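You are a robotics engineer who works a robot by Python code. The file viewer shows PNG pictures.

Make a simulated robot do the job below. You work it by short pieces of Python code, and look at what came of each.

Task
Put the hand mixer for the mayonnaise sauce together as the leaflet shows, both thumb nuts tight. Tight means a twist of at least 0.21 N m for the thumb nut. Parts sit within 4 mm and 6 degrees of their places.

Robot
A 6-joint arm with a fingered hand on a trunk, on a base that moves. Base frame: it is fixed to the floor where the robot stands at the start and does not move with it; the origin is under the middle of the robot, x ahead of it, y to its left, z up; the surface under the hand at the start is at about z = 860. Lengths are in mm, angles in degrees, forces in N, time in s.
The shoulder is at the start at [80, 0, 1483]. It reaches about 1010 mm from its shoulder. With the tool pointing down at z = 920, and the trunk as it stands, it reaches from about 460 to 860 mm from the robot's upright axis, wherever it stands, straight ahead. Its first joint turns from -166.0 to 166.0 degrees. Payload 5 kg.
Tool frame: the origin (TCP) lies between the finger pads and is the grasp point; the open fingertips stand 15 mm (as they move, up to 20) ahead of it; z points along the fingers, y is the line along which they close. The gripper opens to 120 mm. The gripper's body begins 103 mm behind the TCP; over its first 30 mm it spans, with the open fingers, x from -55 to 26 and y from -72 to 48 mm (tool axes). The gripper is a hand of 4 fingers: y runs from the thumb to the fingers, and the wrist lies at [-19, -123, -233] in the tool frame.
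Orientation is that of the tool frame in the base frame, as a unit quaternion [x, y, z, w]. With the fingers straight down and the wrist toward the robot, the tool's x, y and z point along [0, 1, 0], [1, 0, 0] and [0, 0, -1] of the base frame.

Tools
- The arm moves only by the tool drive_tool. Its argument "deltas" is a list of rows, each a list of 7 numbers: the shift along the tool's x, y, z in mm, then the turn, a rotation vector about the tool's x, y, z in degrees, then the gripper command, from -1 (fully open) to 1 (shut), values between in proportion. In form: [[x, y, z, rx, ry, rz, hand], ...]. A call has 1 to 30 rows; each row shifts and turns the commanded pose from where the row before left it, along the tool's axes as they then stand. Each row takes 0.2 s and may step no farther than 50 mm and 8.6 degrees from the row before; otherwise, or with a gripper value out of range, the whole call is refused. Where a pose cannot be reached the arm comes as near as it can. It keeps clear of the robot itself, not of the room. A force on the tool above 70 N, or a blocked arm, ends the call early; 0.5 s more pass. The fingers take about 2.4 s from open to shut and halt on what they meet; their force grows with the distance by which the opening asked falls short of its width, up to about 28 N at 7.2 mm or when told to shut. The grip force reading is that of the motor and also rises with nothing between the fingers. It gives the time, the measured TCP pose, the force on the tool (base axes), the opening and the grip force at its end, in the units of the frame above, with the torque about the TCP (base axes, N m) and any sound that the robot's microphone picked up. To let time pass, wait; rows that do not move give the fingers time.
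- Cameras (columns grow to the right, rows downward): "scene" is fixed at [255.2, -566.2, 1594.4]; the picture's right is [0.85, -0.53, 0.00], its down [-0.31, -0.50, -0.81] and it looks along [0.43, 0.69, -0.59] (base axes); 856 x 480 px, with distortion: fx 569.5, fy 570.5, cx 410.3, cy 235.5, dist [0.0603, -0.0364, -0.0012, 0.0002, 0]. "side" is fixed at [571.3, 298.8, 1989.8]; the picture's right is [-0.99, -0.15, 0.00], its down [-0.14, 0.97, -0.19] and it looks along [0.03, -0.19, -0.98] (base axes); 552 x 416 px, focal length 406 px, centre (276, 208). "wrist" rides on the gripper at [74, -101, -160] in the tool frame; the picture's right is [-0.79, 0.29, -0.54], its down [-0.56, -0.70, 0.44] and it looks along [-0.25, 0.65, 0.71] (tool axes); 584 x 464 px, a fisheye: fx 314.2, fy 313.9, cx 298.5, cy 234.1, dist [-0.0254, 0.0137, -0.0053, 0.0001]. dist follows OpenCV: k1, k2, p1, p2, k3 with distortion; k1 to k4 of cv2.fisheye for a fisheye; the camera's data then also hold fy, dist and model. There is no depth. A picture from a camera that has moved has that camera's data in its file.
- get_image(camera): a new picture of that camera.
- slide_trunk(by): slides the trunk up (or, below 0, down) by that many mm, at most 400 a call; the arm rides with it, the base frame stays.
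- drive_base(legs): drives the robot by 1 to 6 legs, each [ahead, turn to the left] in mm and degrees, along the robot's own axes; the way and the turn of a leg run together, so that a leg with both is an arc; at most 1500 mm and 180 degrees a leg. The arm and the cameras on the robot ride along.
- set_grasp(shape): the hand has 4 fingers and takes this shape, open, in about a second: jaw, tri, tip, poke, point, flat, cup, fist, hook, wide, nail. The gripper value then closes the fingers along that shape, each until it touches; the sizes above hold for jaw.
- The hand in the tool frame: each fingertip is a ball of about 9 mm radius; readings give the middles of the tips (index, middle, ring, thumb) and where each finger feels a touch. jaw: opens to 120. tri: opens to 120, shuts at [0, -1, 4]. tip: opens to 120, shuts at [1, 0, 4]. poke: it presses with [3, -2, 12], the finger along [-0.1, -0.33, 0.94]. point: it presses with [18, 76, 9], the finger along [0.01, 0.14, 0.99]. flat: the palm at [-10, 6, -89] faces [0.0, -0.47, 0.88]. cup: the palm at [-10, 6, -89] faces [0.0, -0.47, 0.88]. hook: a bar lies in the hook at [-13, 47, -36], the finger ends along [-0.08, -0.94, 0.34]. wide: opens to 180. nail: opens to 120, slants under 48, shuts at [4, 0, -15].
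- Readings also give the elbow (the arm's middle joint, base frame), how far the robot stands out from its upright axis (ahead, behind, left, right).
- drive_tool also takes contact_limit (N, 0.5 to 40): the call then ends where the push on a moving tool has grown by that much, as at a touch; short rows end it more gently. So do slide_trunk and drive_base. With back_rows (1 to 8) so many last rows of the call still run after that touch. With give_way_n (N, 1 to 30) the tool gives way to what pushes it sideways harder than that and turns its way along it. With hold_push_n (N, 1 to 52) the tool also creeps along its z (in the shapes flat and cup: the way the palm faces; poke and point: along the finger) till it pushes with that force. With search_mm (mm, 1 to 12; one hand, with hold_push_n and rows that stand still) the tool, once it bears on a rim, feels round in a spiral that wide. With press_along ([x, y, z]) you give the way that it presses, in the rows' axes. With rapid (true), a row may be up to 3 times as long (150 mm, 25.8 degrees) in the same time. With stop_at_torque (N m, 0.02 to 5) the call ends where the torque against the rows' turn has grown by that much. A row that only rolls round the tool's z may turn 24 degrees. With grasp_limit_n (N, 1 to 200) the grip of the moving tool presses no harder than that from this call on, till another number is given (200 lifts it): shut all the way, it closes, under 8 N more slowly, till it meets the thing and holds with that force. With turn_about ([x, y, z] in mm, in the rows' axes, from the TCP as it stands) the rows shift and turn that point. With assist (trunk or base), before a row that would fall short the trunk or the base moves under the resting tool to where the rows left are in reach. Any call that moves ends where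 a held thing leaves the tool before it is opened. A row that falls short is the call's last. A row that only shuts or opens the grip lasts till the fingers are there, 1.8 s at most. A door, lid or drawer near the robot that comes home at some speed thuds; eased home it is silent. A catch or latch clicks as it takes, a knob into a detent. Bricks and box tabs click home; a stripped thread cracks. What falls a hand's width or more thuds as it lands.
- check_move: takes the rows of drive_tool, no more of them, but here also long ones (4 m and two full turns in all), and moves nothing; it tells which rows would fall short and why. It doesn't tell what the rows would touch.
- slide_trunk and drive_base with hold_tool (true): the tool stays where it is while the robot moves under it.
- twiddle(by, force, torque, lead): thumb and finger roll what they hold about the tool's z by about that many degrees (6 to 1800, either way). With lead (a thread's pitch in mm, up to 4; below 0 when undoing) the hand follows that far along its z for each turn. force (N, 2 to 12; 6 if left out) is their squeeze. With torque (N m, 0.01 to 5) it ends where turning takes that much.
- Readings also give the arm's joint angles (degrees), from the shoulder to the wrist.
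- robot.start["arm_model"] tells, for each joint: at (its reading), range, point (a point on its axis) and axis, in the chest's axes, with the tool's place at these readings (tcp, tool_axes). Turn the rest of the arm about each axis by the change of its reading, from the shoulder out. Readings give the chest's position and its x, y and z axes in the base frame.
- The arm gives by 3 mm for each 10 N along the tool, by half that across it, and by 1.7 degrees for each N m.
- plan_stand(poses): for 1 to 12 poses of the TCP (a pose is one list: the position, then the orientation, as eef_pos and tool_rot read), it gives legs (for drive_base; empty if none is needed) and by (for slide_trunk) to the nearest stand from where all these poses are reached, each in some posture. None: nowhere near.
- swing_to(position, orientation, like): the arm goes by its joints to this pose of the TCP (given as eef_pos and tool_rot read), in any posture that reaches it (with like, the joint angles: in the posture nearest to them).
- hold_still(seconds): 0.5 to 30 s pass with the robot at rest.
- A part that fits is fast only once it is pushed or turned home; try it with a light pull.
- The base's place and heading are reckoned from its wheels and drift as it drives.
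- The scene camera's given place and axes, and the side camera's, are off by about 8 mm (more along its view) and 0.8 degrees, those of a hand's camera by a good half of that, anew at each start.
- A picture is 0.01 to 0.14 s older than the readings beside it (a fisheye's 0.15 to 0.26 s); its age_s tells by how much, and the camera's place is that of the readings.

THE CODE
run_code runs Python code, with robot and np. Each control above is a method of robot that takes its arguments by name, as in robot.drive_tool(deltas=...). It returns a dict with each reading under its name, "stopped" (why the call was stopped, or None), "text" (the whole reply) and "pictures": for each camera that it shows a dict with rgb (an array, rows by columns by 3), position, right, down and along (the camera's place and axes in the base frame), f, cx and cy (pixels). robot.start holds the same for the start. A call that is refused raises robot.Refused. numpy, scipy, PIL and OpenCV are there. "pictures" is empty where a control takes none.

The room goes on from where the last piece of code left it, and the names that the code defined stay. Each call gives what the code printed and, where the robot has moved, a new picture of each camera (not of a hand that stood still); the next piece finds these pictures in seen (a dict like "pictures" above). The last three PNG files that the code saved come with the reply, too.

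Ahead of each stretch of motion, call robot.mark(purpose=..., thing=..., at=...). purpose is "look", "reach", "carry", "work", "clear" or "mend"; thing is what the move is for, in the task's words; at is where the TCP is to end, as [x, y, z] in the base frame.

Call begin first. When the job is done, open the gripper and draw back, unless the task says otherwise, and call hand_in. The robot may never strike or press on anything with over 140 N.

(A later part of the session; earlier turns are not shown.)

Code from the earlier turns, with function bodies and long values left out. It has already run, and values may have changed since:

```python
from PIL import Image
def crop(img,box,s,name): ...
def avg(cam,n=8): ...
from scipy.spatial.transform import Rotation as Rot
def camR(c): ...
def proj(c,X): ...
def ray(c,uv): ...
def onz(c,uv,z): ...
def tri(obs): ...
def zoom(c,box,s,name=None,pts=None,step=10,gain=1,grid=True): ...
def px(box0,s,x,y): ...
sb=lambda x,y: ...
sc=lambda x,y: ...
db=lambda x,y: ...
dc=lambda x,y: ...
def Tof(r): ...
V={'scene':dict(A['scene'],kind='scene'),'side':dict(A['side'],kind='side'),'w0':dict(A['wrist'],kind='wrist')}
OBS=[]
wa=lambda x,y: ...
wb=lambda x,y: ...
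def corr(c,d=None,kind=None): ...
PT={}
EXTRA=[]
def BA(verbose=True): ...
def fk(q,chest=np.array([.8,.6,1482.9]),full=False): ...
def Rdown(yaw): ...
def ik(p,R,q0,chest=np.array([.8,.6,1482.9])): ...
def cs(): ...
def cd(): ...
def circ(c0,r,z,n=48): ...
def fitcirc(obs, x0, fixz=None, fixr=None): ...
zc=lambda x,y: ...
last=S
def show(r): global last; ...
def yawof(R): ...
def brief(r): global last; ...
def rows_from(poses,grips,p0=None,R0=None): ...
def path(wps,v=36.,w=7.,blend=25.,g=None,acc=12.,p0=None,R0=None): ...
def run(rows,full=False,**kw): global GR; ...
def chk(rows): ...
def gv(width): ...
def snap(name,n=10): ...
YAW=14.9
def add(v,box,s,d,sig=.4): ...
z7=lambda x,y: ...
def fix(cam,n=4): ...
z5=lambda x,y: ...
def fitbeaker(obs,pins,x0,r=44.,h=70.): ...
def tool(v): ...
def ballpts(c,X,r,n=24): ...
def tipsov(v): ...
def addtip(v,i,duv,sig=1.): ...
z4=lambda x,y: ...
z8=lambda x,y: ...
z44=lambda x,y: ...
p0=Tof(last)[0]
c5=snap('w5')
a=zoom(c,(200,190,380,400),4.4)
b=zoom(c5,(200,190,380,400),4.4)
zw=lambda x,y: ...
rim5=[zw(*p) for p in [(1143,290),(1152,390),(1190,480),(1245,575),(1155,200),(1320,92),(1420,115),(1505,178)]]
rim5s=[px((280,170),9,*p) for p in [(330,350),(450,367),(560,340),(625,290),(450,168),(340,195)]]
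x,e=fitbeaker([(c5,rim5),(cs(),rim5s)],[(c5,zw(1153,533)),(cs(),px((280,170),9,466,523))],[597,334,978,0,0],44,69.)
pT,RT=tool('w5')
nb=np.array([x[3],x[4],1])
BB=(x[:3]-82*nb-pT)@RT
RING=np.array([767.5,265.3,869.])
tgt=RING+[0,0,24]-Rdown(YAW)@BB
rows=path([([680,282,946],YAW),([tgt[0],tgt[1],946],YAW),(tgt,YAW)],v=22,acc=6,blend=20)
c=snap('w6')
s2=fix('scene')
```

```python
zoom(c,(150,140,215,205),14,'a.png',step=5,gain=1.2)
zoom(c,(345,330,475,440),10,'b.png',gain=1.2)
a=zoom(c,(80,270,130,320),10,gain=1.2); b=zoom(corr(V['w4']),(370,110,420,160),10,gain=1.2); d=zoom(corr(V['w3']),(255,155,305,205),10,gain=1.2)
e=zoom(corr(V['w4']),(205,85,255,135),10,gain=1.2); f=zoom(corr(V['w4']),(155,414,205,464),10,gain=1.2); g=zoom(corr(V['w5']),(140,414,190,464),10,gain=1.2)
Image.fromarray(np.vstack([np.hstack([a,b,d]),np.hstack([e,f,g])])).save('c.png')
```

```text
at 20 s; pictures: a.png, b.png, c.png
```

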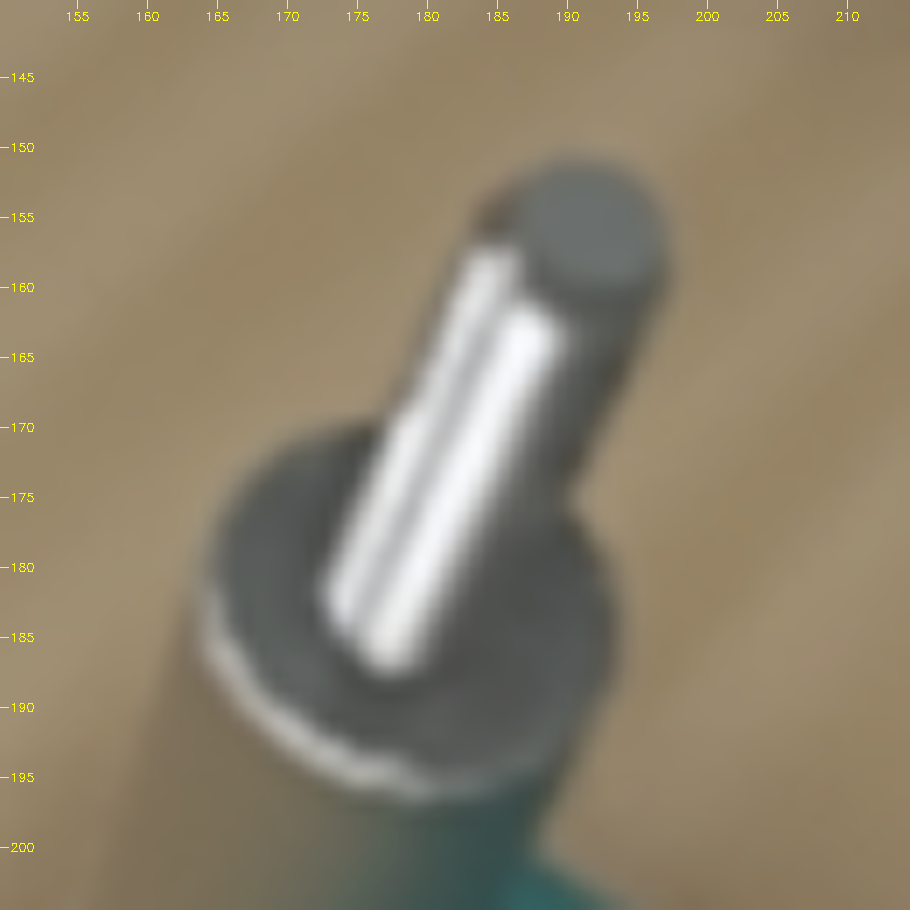

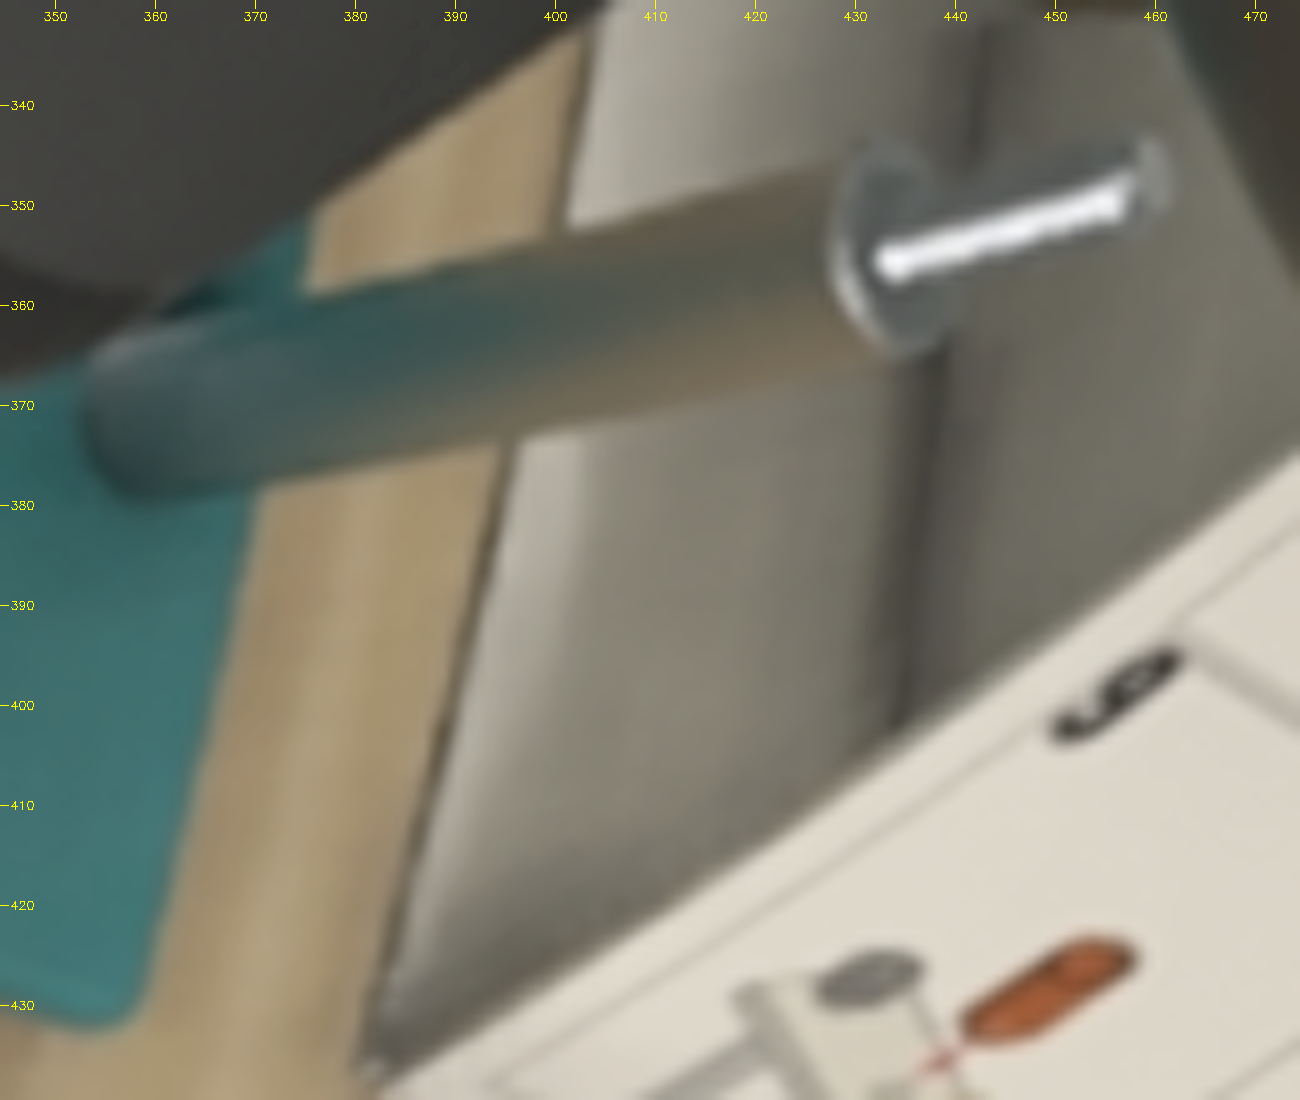

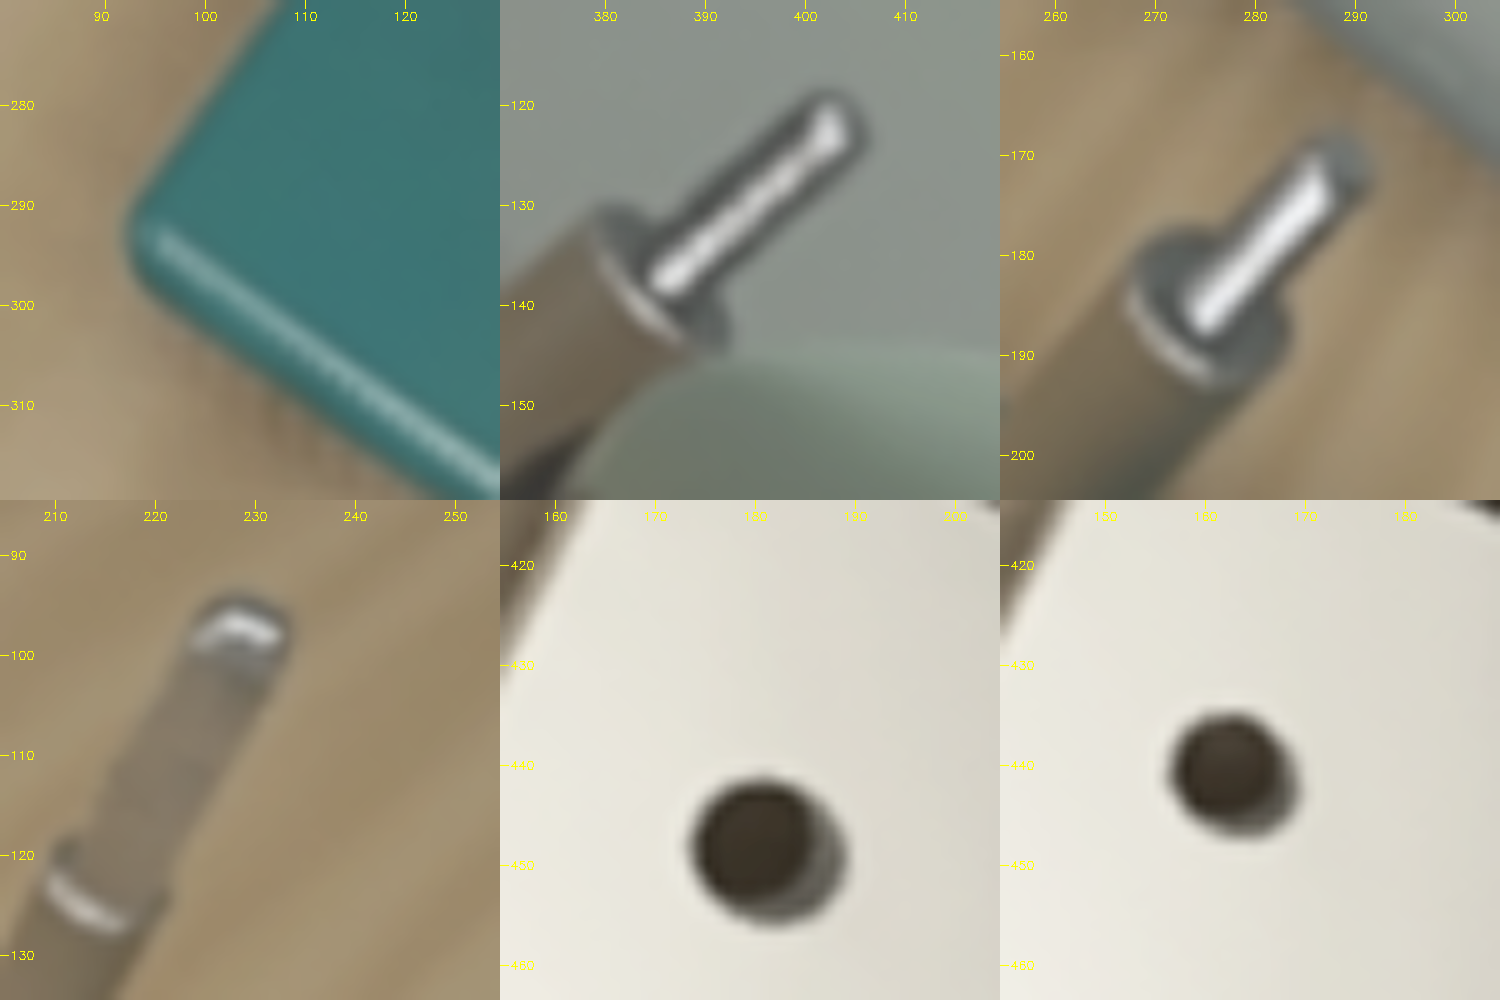

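```python
add('w6',(150,140),14,dict(postL=(591,222),shL=(410,610)),.35)
add('w6',(345,330),10,dict(postR=(1150,177),shR=(895,247),bNR=(122,1012,1.)),.4)
add('w6',(80,270),10,dict(bNL=(148,230,1.)))
add('w4',(370,110),10,dict(postL=(340,118,.6),shL=(160,278)))
add('w4',(205,85),10,dict(whisk=(245,112,.7))); add('w4',(155,414),10,dict(hL=(269,351,.25))); add('w5',(140,414),10,dict(hL=(234,276,.25)))
add('w3',(255,155),10,dict(postL=(343,162,.5),shL=(210,307)))
add('scene',(370,160),9,dict(postL=(97,93),shL=(100,178),postR=(808,448),shR=(808,540)),.35)
OBS[:]=[o for o in OBS if not(o[0]=='w2' and o[1]=='postL')]; add('w2',(420,130),8,dict(postL=(414,240)),.8)
EXTRA[:]=[lambda P:(P['postL']-P['shL'])[:2]/.1,lambda P:(P['postR']-P['shR'])[:2]/.1,lambda P:(P['shL'][2]-P['shR'][2])/.15,
  lambda P:(np.linalg.norm(P['hL']-P['hR'])-np.linalg.norm(P['shL']-P['shR']))/.1,lambda P:((P['hL']+P['hR'])/2-P['hM'])/.1,lambda P:((P['shL']+P['shR'])/2-P['ring'])[:2]/.2]
BA()
print(np.linalg.norm(PT['hL']-PT['hR']))
c=corr(V['w6'])
z44=lambda x,y:px((130,100),4,x,y); z9=lambda x,y:px((370,160),9,x,y)
rim6=[z44(*p) for p in [(597,620),(606,720),(635,800),(690,890),(610,545),(760,448),(850,470),(925,525)]]
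rim6s=[z9(*p) for p in [(310,355),(430,380),(530,368),(440,188),(330,200)]]
x,e=fitbeaker([(c,rim6),(cs(),rim6s)],[(c,z44(605,848)),(cs(),z9(417,537))],[767,267,978,0,0],44,69.)
nb=np.array([x[3],x[4],1]); print(x[:3],np.degrees(x[3:]),e,'bottom',x[:3]-82*nb,tool('w6')[0])
print(tri([(c,z44(585,863)),(cs(),z9(414,575))]))
zoom(c,(180,190,380,400),6,'a.png',pts=proj(c,np.vstack([circ(PT['ring'],46.5,PT['ring'][2]),circ(PT['ring'],51,PT['ring'][2]),circ((x[:3]-82*nb),45,x[2]-82)])),gain=1.3)
```

```text
scene [-0.49, 3.21, -2.97, 0.51, 0.84, -0.32] sd [3.18, 2.9, 2.52, 0.14, 0.15, 0.11]
side [-7.09, -4.25, -4.33, 0.18, -0.35, 0.05] sd [5.34, 3.89, 2.47, 0.2, 0.27, 0.11]
wrist [0.71, 3.8, 0.97, -0.27, 0.01, -0.13] sd [0.49, 0.57, 1.55, 0.09, 0.09, 0.09]
axle [488.6 271.  906.3] [1.1 0.8 1.4]
bFL [794.1 403.7 867.5] [1.3 0.8 1.4]
bNL [680.9 374.1 867.2] [1.2 0.7 1.4]
bNR [745.7 125.9 867.3] [1.3 1.  1.4]
bpin [450.6 434.  871.5] [1.2 0.8 1.6]
cap [ 655.3 -202.6  876.8] [1.5 1.4 1.7]
crank [671.1 -44.3 885.3] [1.4 1.2 1.6]
cup [ 697.5 -162.3  906. ] [1.5 1.3 1.6]
gear [645.7 -49.5 882.7] [1.4 1.2 1.6]
hB [508.7 185.2 877.8] [1.1 0.8 1.3]
hL [474.3 331.8 877.8] [1.1 0.6 1.3]
hM [499.4 224.3 877.8] [1.1 0.7 1.3]
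hR [524.6 116.8 877.8] [1.2 0.9 1.3]
knob [535.7   9.8 903.8] [1.3 1.1 1.6]
nutA [ 546.4 -119.   879. ] [1.4 1.3 1.6]
nutB [ 637.4 -165.9  879.1] [1.5 1.3 1.6]
pinion [602.3   6.6 881.3] [1.3 1.1 1.5]
postL [741.4 371.3 982.6] [1.1 0.6 1.3]
postR [796.9 157.7 982.7] [1.2 0.8 1.3]
ring [769.3 264.5 880.2] [1.1 0.7 1.6]
shL [741.4 371.4 958.5] [1.1 0.6 1.3]
shR [796.9 157.7 958.5] [1.2 0.8 1.3]
tFL [708.1  63.7 862. ] [1.3 1.  1.5]
tFR [ 760.7 -200.2  862. ] [1.5 1.4 1.5]
tNL [493.5  20.2 861.8] [1.3 1.2 1.5]
tNR [ 546.  -242.7  862. ] [1.5 1.5 1.6]
tip0w0 [ 534.6  549.  1234.2] [0.5 0.4 0.5]
tip0w3 [678.4 324.6 995.6] [0.5 0.4 0.5]
tip1w0 [ 536.4  526.9 1232.3] [0.5 0.5 0.5]
tip1w3 [685.  303.1 995.7] [0.5 0.4 0.5]
tip3w0 [ 398.6  540.8 1236.1] [0.5 0.5 0.5]
tip3w3 [590.7 289.9 997.1] [0.5 0.5 0.5]
whisk [605.6 451.5 966.8] [1.1 0.7 1.3]
scene rms 0.18 []
side rms 0.40 [('postL', [-1.0, 0.1]), ('postR', [-1.0, -0.9])]
w0 rms 0.33 []
w1 rms 0.23 []
w2 rms 0.28 []
w3 rms 0.35 []
w4 rms 0.31 []
w5 rms 0.09 []
w6 rms 0.47 []
220.7794124722447
[768.9 268.4 975. ] [3.2 1.3] [-0.7  0.2  0.7  1.5 -0.8 -1.   0.5  0.4 -1.6 -0.3  0.2  0.3 -1.   1.1  0.3 -0.2  0.3] bottom [764.3 266.6 893. ] [761.4 274.1 940.9]
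(array([764.7, 266.7, 896.6]), [array([-0.3,  0.2]), array([ 0.1, -0.1])])
at 20 s; pictures: a.png
```

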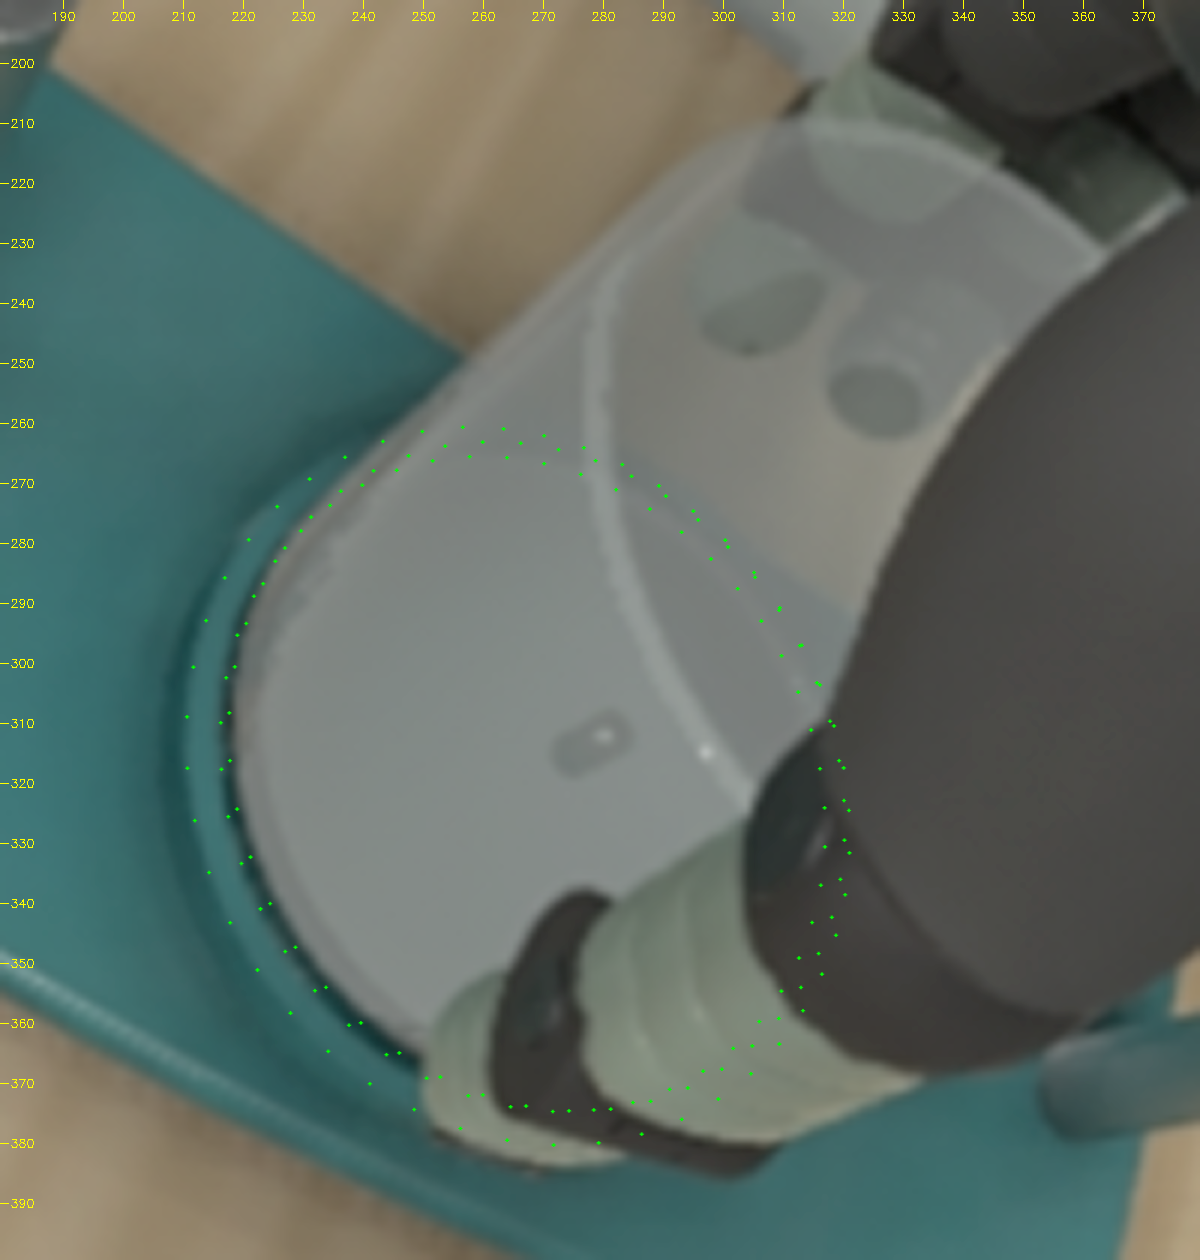

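```python
def cur():
    c=robot.get_image(camera='wrist')['pictures']['wrist']; return tool(c)
def align(n):   # rotation taking n to +z
    n=np.array(n,float); n/=np.linalg.norm(n); a=np.cross(n,[0,0,1.]); return Rot.from_rotvec(a/max(np.linalg.norm(a),1e-9)*np.arccos(n[2])).as_matrix()
pT,RT=tool('w6'); BB=(np.array([764.5,266.6,893])-pT)@RT
R1=align([np.tan(np.radians(2.8)),np.tan(np.radians(1.)),1])@RT
t1=np.array([769.3,264.5,885])-R1@BB
rows=path([(t1,R1)],v=5,acc=3,w=1.5,p0=pT,R0=RT); dn=R1.T@np.array([0,0,-1.])
run(rows)
run([[*(dn*3),0,0,0,1]]*8,contact_limit=4,full=True)
c=snap('w7'); zoom(c,(180,190,380,400),5,'a.png',gain=1.3)
s2=fix('scene'); zoom(s2,(370,160,480,270),9,'b.png',gain=1.3); pT,RT=tool('w7'); print(pT+RT@BB)
```

```text
t 20.9 pos [764.9 270.6 932.5] yaw 14.8 tilt [2.9 0.8] F [-0.2, -0.1, -1.3] T [-0.01, -0.03, 0.0] w 93.1 gf 19.6 stop None
clock: 22.8
eef_pos: [765.2, 272.7, 919.9]
tool_rot: [0.61, 0.792, 0.021, 0.016]
contact_force: [-0.2, -0.8, -0.7]
ft_torque: [0.03, -0.04, -0.03]
gripper_width: 91.9
grip_force: 20.4
shape: jaw
fingertips: [[6.8, 47.3, 4.5], [-13.7, 49.0, 4.9], [-35.1, 45.7, -0.7], [0.2, -53.4, 5.9]]
touch: [[6.6, 41.0, 4.9], [-13.1, 43.4, 5.3], -, [1.4, -42.3, -41.2]]
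joint angles: [-21.3, 33.9, 0.0, 59.2, -5.3, -53.2, 8.2]
elbow: [321.4, 94.0, 1165.2]
joints allow a turn about the tool's z of: [60.0, -60.0]
trunk travel left (down, up): [-762.0, 78.0]
robot x, y, heading: [0.1, 0.4, 0.1]
stands out: [852.0, 296.0, 338.0, 338.0]
chest position: [-0.1, -0.2, 1482.5]
chest axes: [[1.0, 0.0, 0.0], [0.0, 1.0, -0.0001], [0.0, 0.0001, 1.0]]
stopped in row 7: the force on the tool changed by as much as was asked; the commanded pose now lies on the row's line, as far along as the tool got
  yaw 14.79 z-axis [0.051, 0.014, -0.999]
[770.2 263.9 871.7]
at 23 s; pictures: scene, wrist, side, a.png, b.png
```

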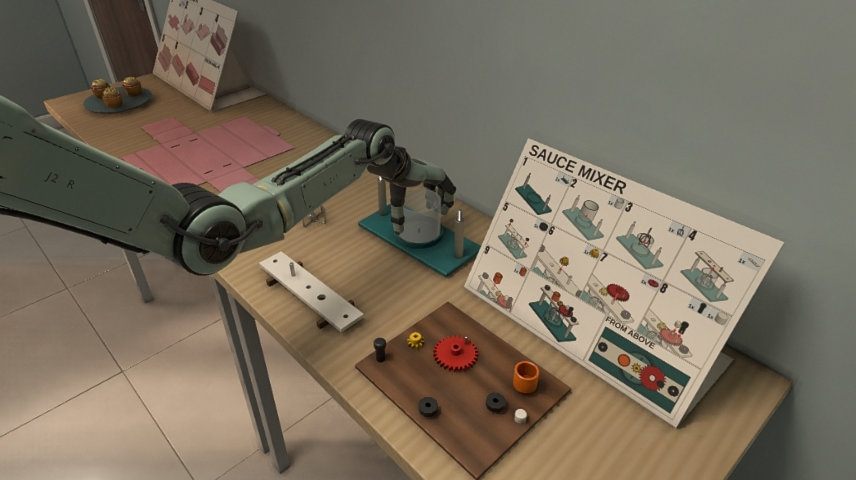

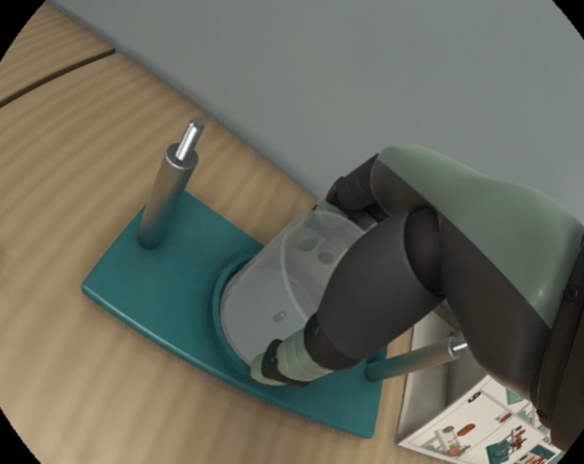

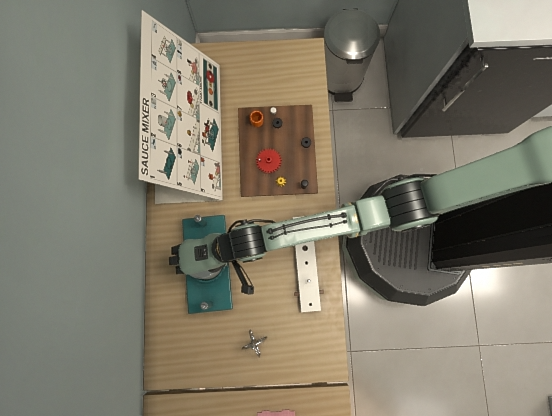

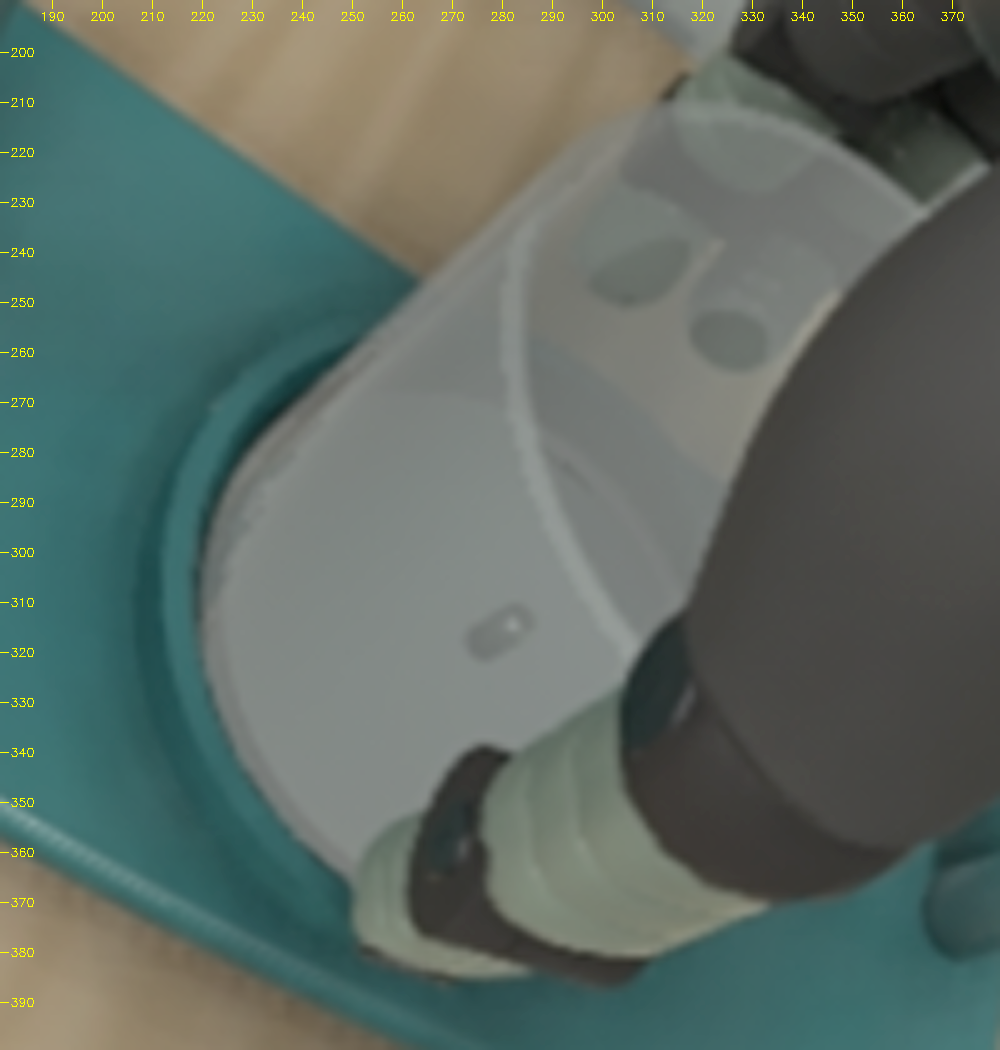

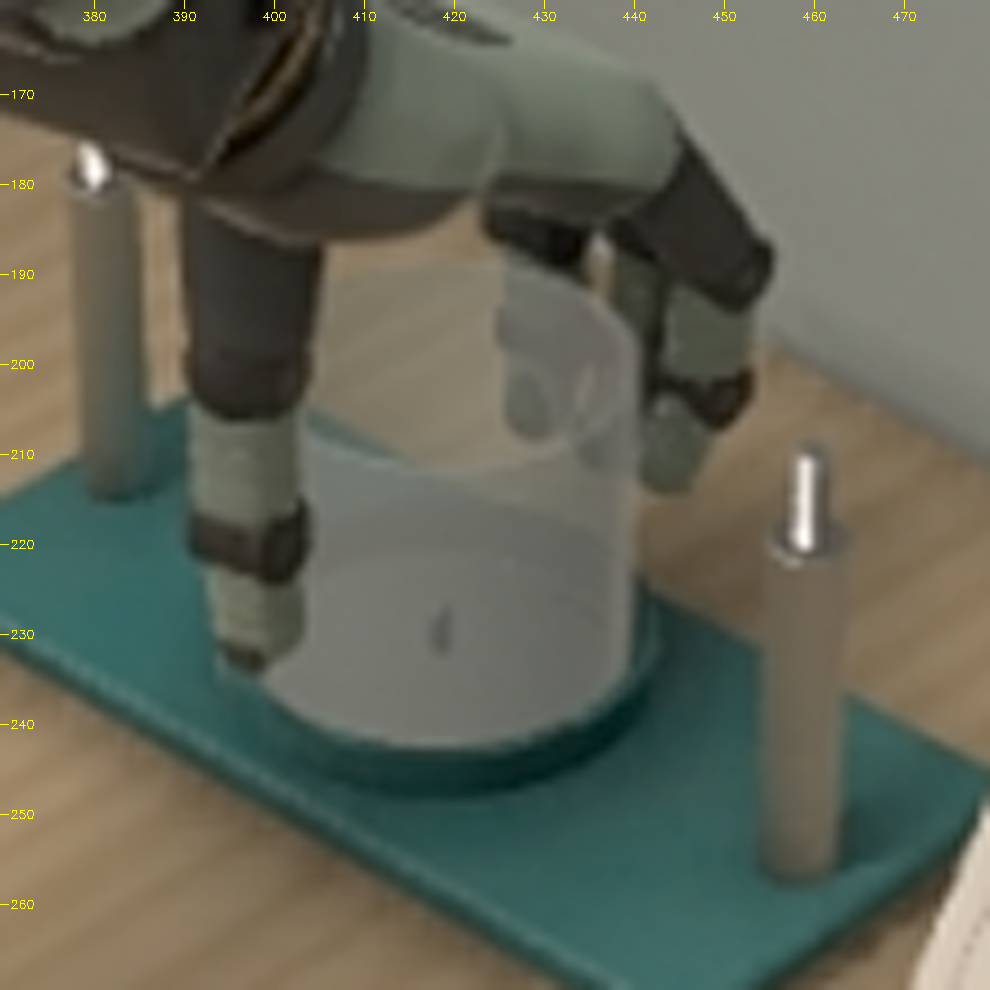

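```python
c=corr(V['w3']); z4=lambda x,y:px((50,160),4.5,x,y)
ends=[onz(c,z4(*p),860.) for p in [(97,343),(365,445),(177,532)]]
print(ends,[np.degrees(np.arctan2(*(e-PT['whisk'])[1::-1])) for e in ends],[np.linalg.norm((e-PT['whisk'])[:2]) for e in ends], np.degrees(np.arctan2(*(ends[1]-ends[0])[1::-1])))
e2=[onz(cd(),db(*p),890.) for p in [(560,940),(680,995),(628,1135),(503,1077)]]; print(np.degrees(np.arctan2(*(e2[2]-e2[0])[1::-1])),np.degrees(np.arctan2(*(e2[3]-e2[1])[1::-1])))
robot.mark(purpose='clear',thing='beaker',at=[765,272,1010])
pT,RT=cur(); dn=RT.T@np.array([0,0,-1.])
run([[*(dn*2.),0,0,0,1],[0,0,0,0,0,0,gv(116)]])
p0=Tof(last)[0]
run(path([(p0+[0,0,55],YAW),([740,295,1022],YAW)],v=30,blend=15))
s2=fix('scene'); zoom(s2,(370,160,480,270),9,'b.png',gain=1.3)
c=snap('w8'); zoom(c,(100,170,400,460),4,'a.png',gain=1.2,pts=proj(c,[PT['shL'],PT['postL'],PT['ring']]))
```

```text
[array([587.3, 480.3, 860. ]), array([623.1, 422.4, 860. ]), array([575.9, 433.9, 860. ])] [np.float64(122.38536138990504), np.float64(-58.86257658096817), np.float64(-149.26855691440204)] [np.float64(34.125592542041694), np.float64(33.99897642327587), np.float64(34.44990073521443)] -58.23744784280523
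118.94288376303848 32.43775977362619
t 24.6 pos [764.7 270.8 917.7] yaw 14.8 tilt [3.2 0.9] F [0.0, 0.2, 0.2] T [0.0, 0.01, 0.0] w 112.7 gf 0.1 stop None
t 26.2 pos [ 738.   296.4 1021.2] yaw 14.7 tilt [0.4 0.3] F [0.3, 1.0, -0.3] T [0.01, -0.03, 0.01] w 112.3 gf 0.0 stop None
at 26 s; pictures: scene, wrist, side, b.png, a.png
```

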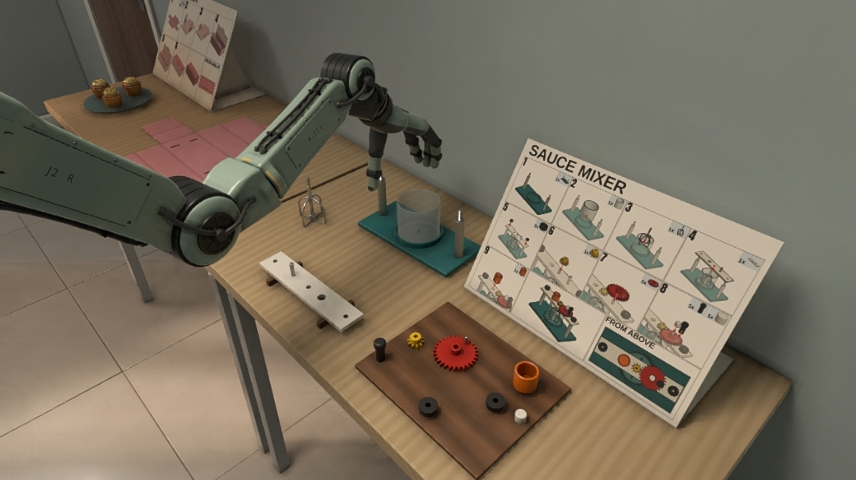

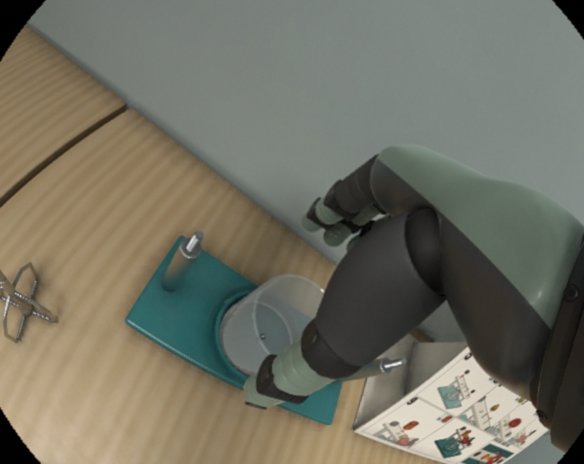

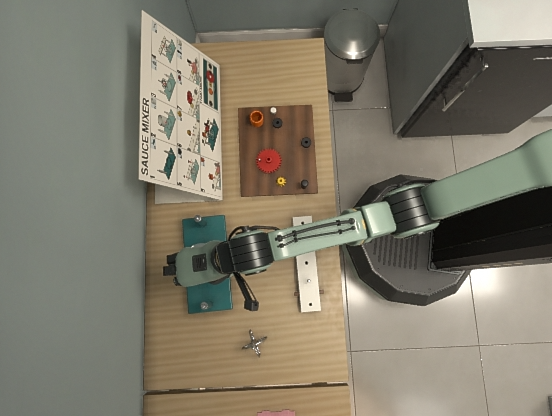

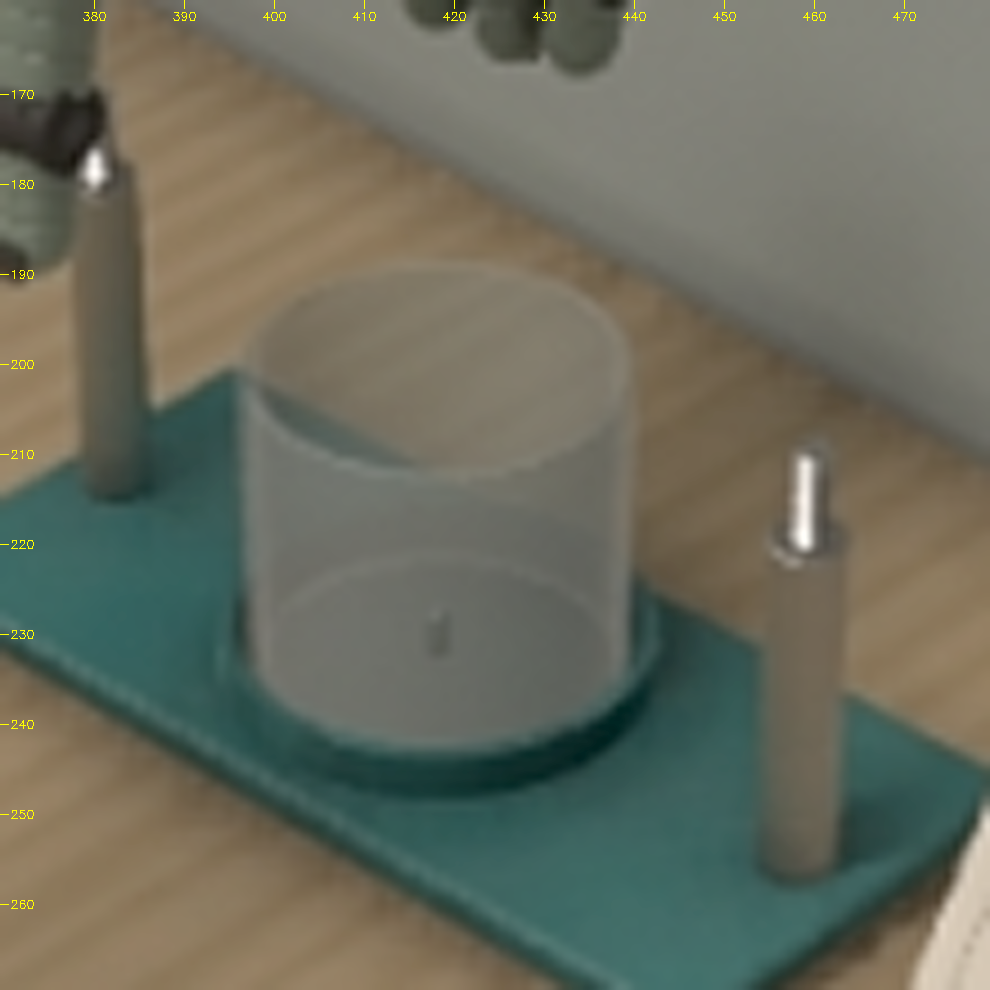

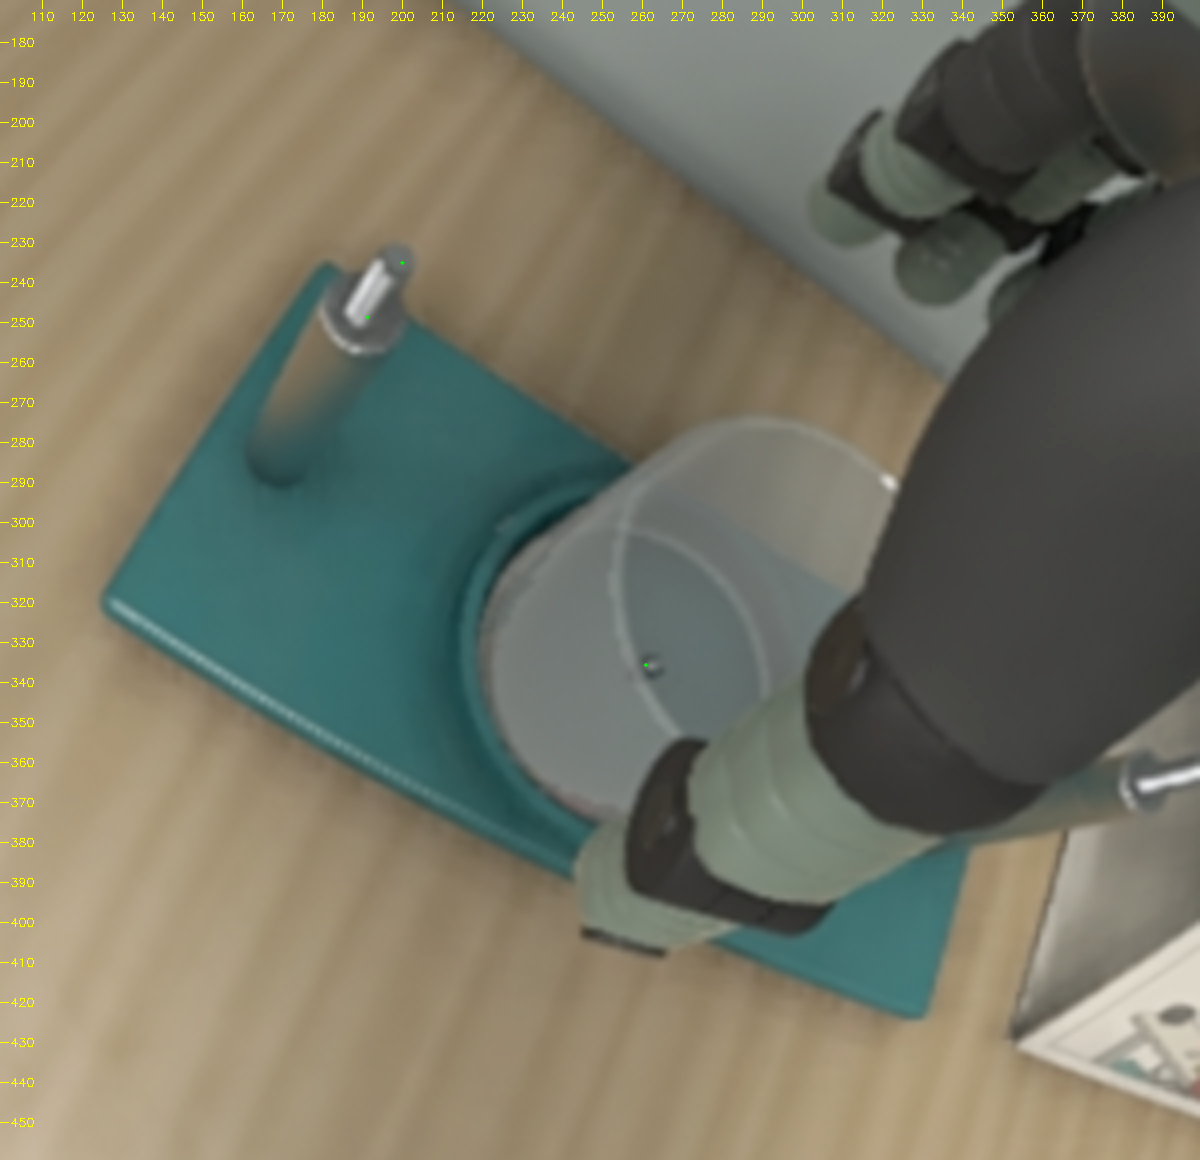

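```python
add('w8',(100,170),4,dict(pin2=(652,664,.5),postL=(399,259,.5),shL=(363,313,.5),shR=(1141,782,.6)))
add('scene',(370,160),9,dict(pin2=(439,617)))
BA(['pin2','postL','postR','shL','shR','ring','whisk'])
robot.mark(purpose='reach',thing='whisk',at=[605.6,451.5,960])
show(robot.set_grasp(shape='tip')); GR=-1.
pT,RT=cur()
rows=path([([640,420,1025],29.,gv(60)),([605.6,451.5,1005],31.5,gv(40)),([605.6,451.5,985],31.5,gv(34))],p0=pT,R0=RT,blend=20); run(rows,full=True)
c=snap('w9'); zoom(c,(170,200,380,420),5,'a.png',gain=1.2,pts=np.vstack([proj(c,[PT['whisk']]),tipsov('w9')])); print(tool('w9')[0])
```

```text
scene [0.3, 2.86, -2.53, 0.52, 0.88, -0.29] sd [3.13, 2.87, 2.42, 0.14, 0.14, 0.1]
side [-7.2, -4.04, -4.28, 0.17, -0.35, 0.1] sd [5.36, 3.88, 2.42, 0.19, 0.27, 0.11]
wrist [0.8, 3.86, 0.92, -0.27, 0.02, -0.09] sd [0.49, 0.57, 1.55, 0.09, 0.09, 0.09]
pin2 [768.8 263.5 884.5] [1.3 0.8 1.7]
postL [741.3 371.5 982.7] [1.1 0.6 1.3]
postR [796.9 157.9 982.7] [1.2 0.8 1.3]
ring [769.2 264.7 880.2] [1.1 0.6 1.6]
shL [741.3 371.5 958.6] [1.1 0.6 1.3]
shR [796.9 157.9 958.6] [1.2 0.8 1.3]
whisk [605.4 451.5 966.9] [1.1 0.7 1.3]
scene rms 0.18 []
side rms 0.39 [('postL', [-1.0, 0.1]), ('postR', [-1.0, -0.9])]
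w0 rms 0.32 []
w1 rms 0.22 []
w2 rms 0.28 []
w3 rms 0.34 []
w4 rms 0.31 []
w5 rms 0.09 []
w6 rms 0.47 []
w8 rms 0.18 []
clock: 27.1
eef_pos: [739.2, 294.7, 1021.7]
tool_rot: [0.611, 0.792, 0.004, 0.001]
contact_force: [-0.7, 0.5, 0.2]
ft_torque: [0.02, -0.04, 0.0]
gripper_width: 119.1
grip_force: 0.1
shape: tip
fingertips: [[0.7, 67.7, 2.8], [-12.2, -3.9, -53.2], [-32.9, -9.3, -60.4], [-0.5, -69.6, 1.9]]
joint angles: [-24.3, 34.9, 0.0, 75.8, -5.9, -73.8, 9.4]
elbow: [322.5, 108.9, 1170.4]
trunk travel left (down, up): [-762.0, 78.0]
robot x, y, heading: [0.1, 0.4, 0.1]
stands out: [817.0, 296.0, 354.0, 338.0]
chest position: [-0.1, -0.2, 1482.5]
chest axes: [[1.0, 0.0, 0.0], [0.0, 1.0, -0.0001], [0.0, 0.0001, 1.0]]
  yaw 14.70 z-axis [0.006, 0.005, -1.0]
clock: 29.4
eef_pos: [606.1, 447.9, 983.4]
tool_rot: [0.487, 0.873, -0.003, 0.0]
contact_force: [0.0, 0.5, -0.3]
ft_torque: [0.01, 0.0, 0.0]
gripper_width: 38.7
grip_force: 0.1
shape: tip
fingertips: [[0.9, 28.5, 5.4], [-12.0, -4.8, -55.4], [-33.3, -7.6, -64.7], [0.7, -29.3, 3.3]]
joint angles: [-40.4, 29.6, 0.0, 78.6, -5.6, -71.9, 8.7]
elbow: [255.4, 151.0, 1148.8]
joints allow a turn about the tool's z of: [80.0, -80.0]
trunk travel left (down, up): [-762.0, 78.0]
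robot x, y, heading: [0.1, 0.4, 0.1]
stands out: [672.0, 296.0, 498.0, 338.0]
chest position: [0.0, -0.2, 1482.5]
chest axes: [[1.0, 0.0, 0.0], [0.0, 1.0, -0.0001], [0.0, 0.0001, 1.0]]
  yaw 31.69 z-axis [-0.003, -0.005, -1.0]
[606.3 449.6 984.1]
at 29 s; pictures: scene, wrist, side, a.png
```

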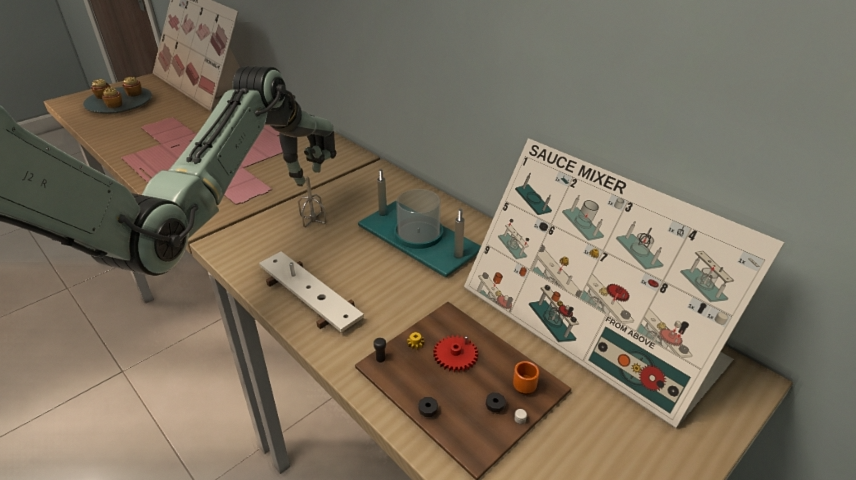

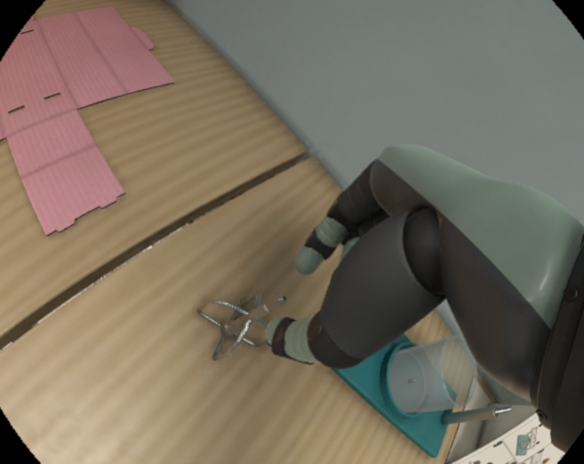

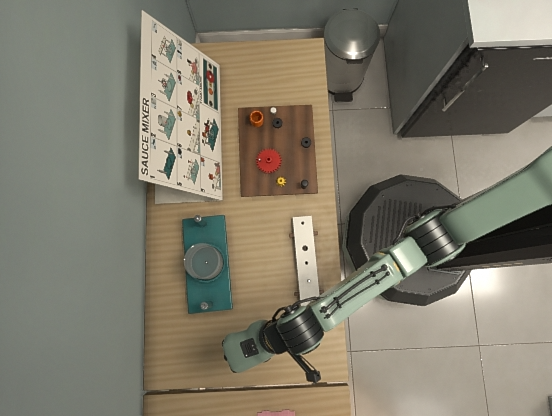

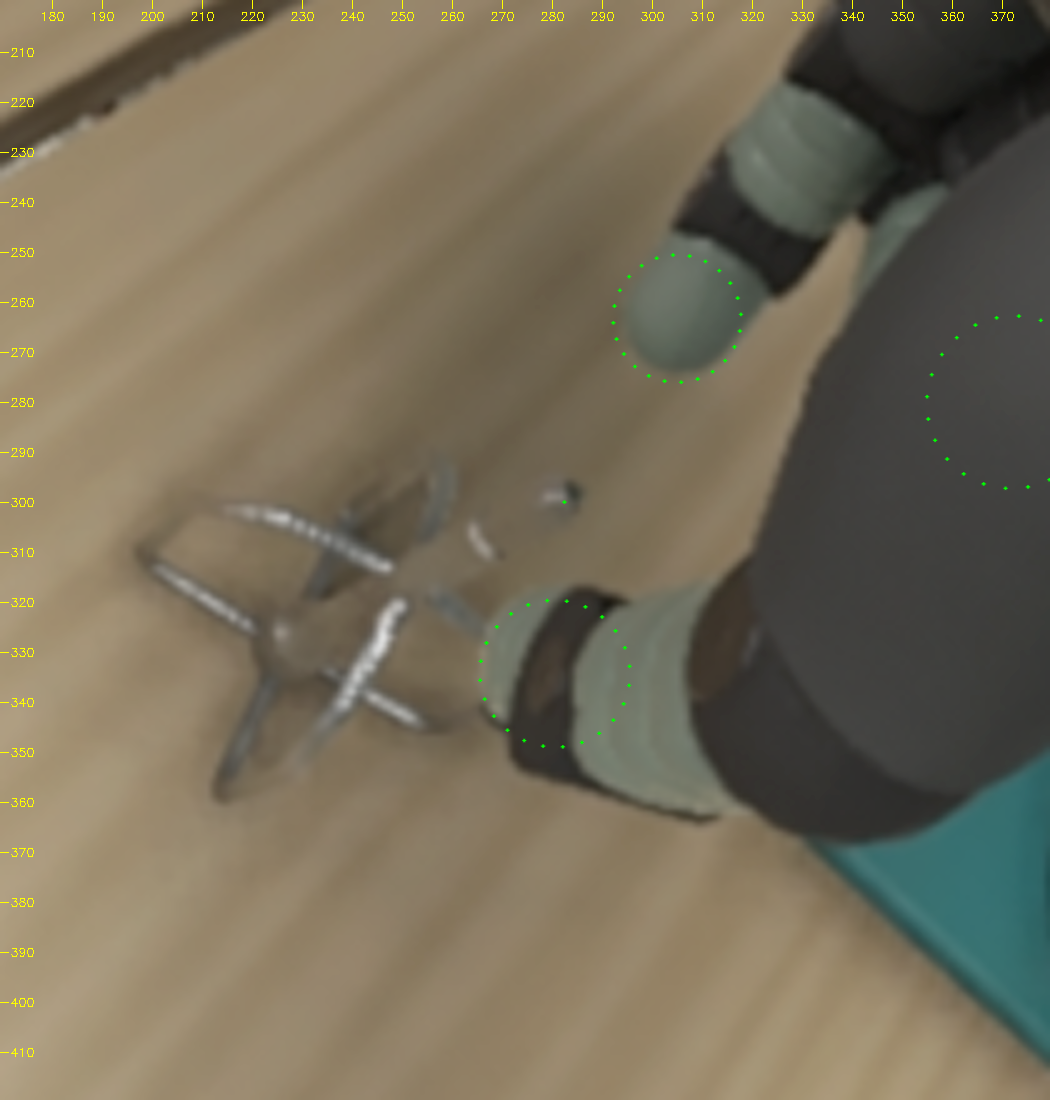

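```python
pT,RT=tool('w9')
run(path([([606.2,451.6,958.5],31.5,gv(20))],p0=pT,R0=RT,v=10,acc=5))
run([[0,0,0,0,0,0,1]],grasp_limit_n=18,full=True)
c=snap('w10'); zoom(c,(170,200,380,420),5,'a.png',gain=1.2,pts=np.vstack([proj(c,[PT['whisk']])])); print(tool('w10')[0])
s2=fix('scene'); a=zoom(s2,(280,150,345,235),11,gain=1.3); b=zoom(cs(),(280,150,345,235),11,gain=1.3); Image.fromarray(np.hstack([a,b])).save('b.png')
```

```text
t 30.7 pos [607.1 450.2 956.6] yaw 31.6 tilt [-0.   0.2] F [-0.7, 0.0, -0.6] T [0.01, 0.01, -0.04] w 20.2 gf 0.0 stop None
clock: 32.0
eef_pos: [607.0, 450.1, 956.9]
tool_rot: [0.488, 0.873, 0.001, -0.001]
contact_force: [0.2, 0.1, 0.5]
mean force: [0.1, -0.18, 0.15]
ft_torque: [0.02, 0.01, 0.0]
gripper_width: 2.5
grip_force: 18.1
shape: tip
fingertips: [[2.9, 6.8, 4.8], [-10.2, -4.7, -56.1], [-32.9, -8.7, -65.6], [0.2, -16.3, 2.6]]
touch: [[2.3, -0.1, 7.3], -, -, [1.1, -6.8, 5.2]]
joint angles: [-40.5, 28.8, 0.0, 75.5, -5.7, -67.5, 9.2]
elbow: [251.7, 147.5, 1143.1]
joints allow a turn about the tool's z of: [80.0, -80.0]
trunk travel left (down, up): [-762.0, 78.0]
robot x, y, heading: [0.1, 0.4, 0.1]
stands out: [672.0, 296.0, 499.0, 338.0]
chest position: [0.0, -0.1, 1482.5]
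chest axes: [[1.0, 0.0, 0.0], [0.0, 1.0, -0.0001], [0.0, 0.0001, 1.0]]
  yaw 31.59 z-axis [-0.001, 0.003, -1.0]
[606.3 450.1 956.1]
at 32 s; pictures: scene, wrist, side, a.png, b.png
```

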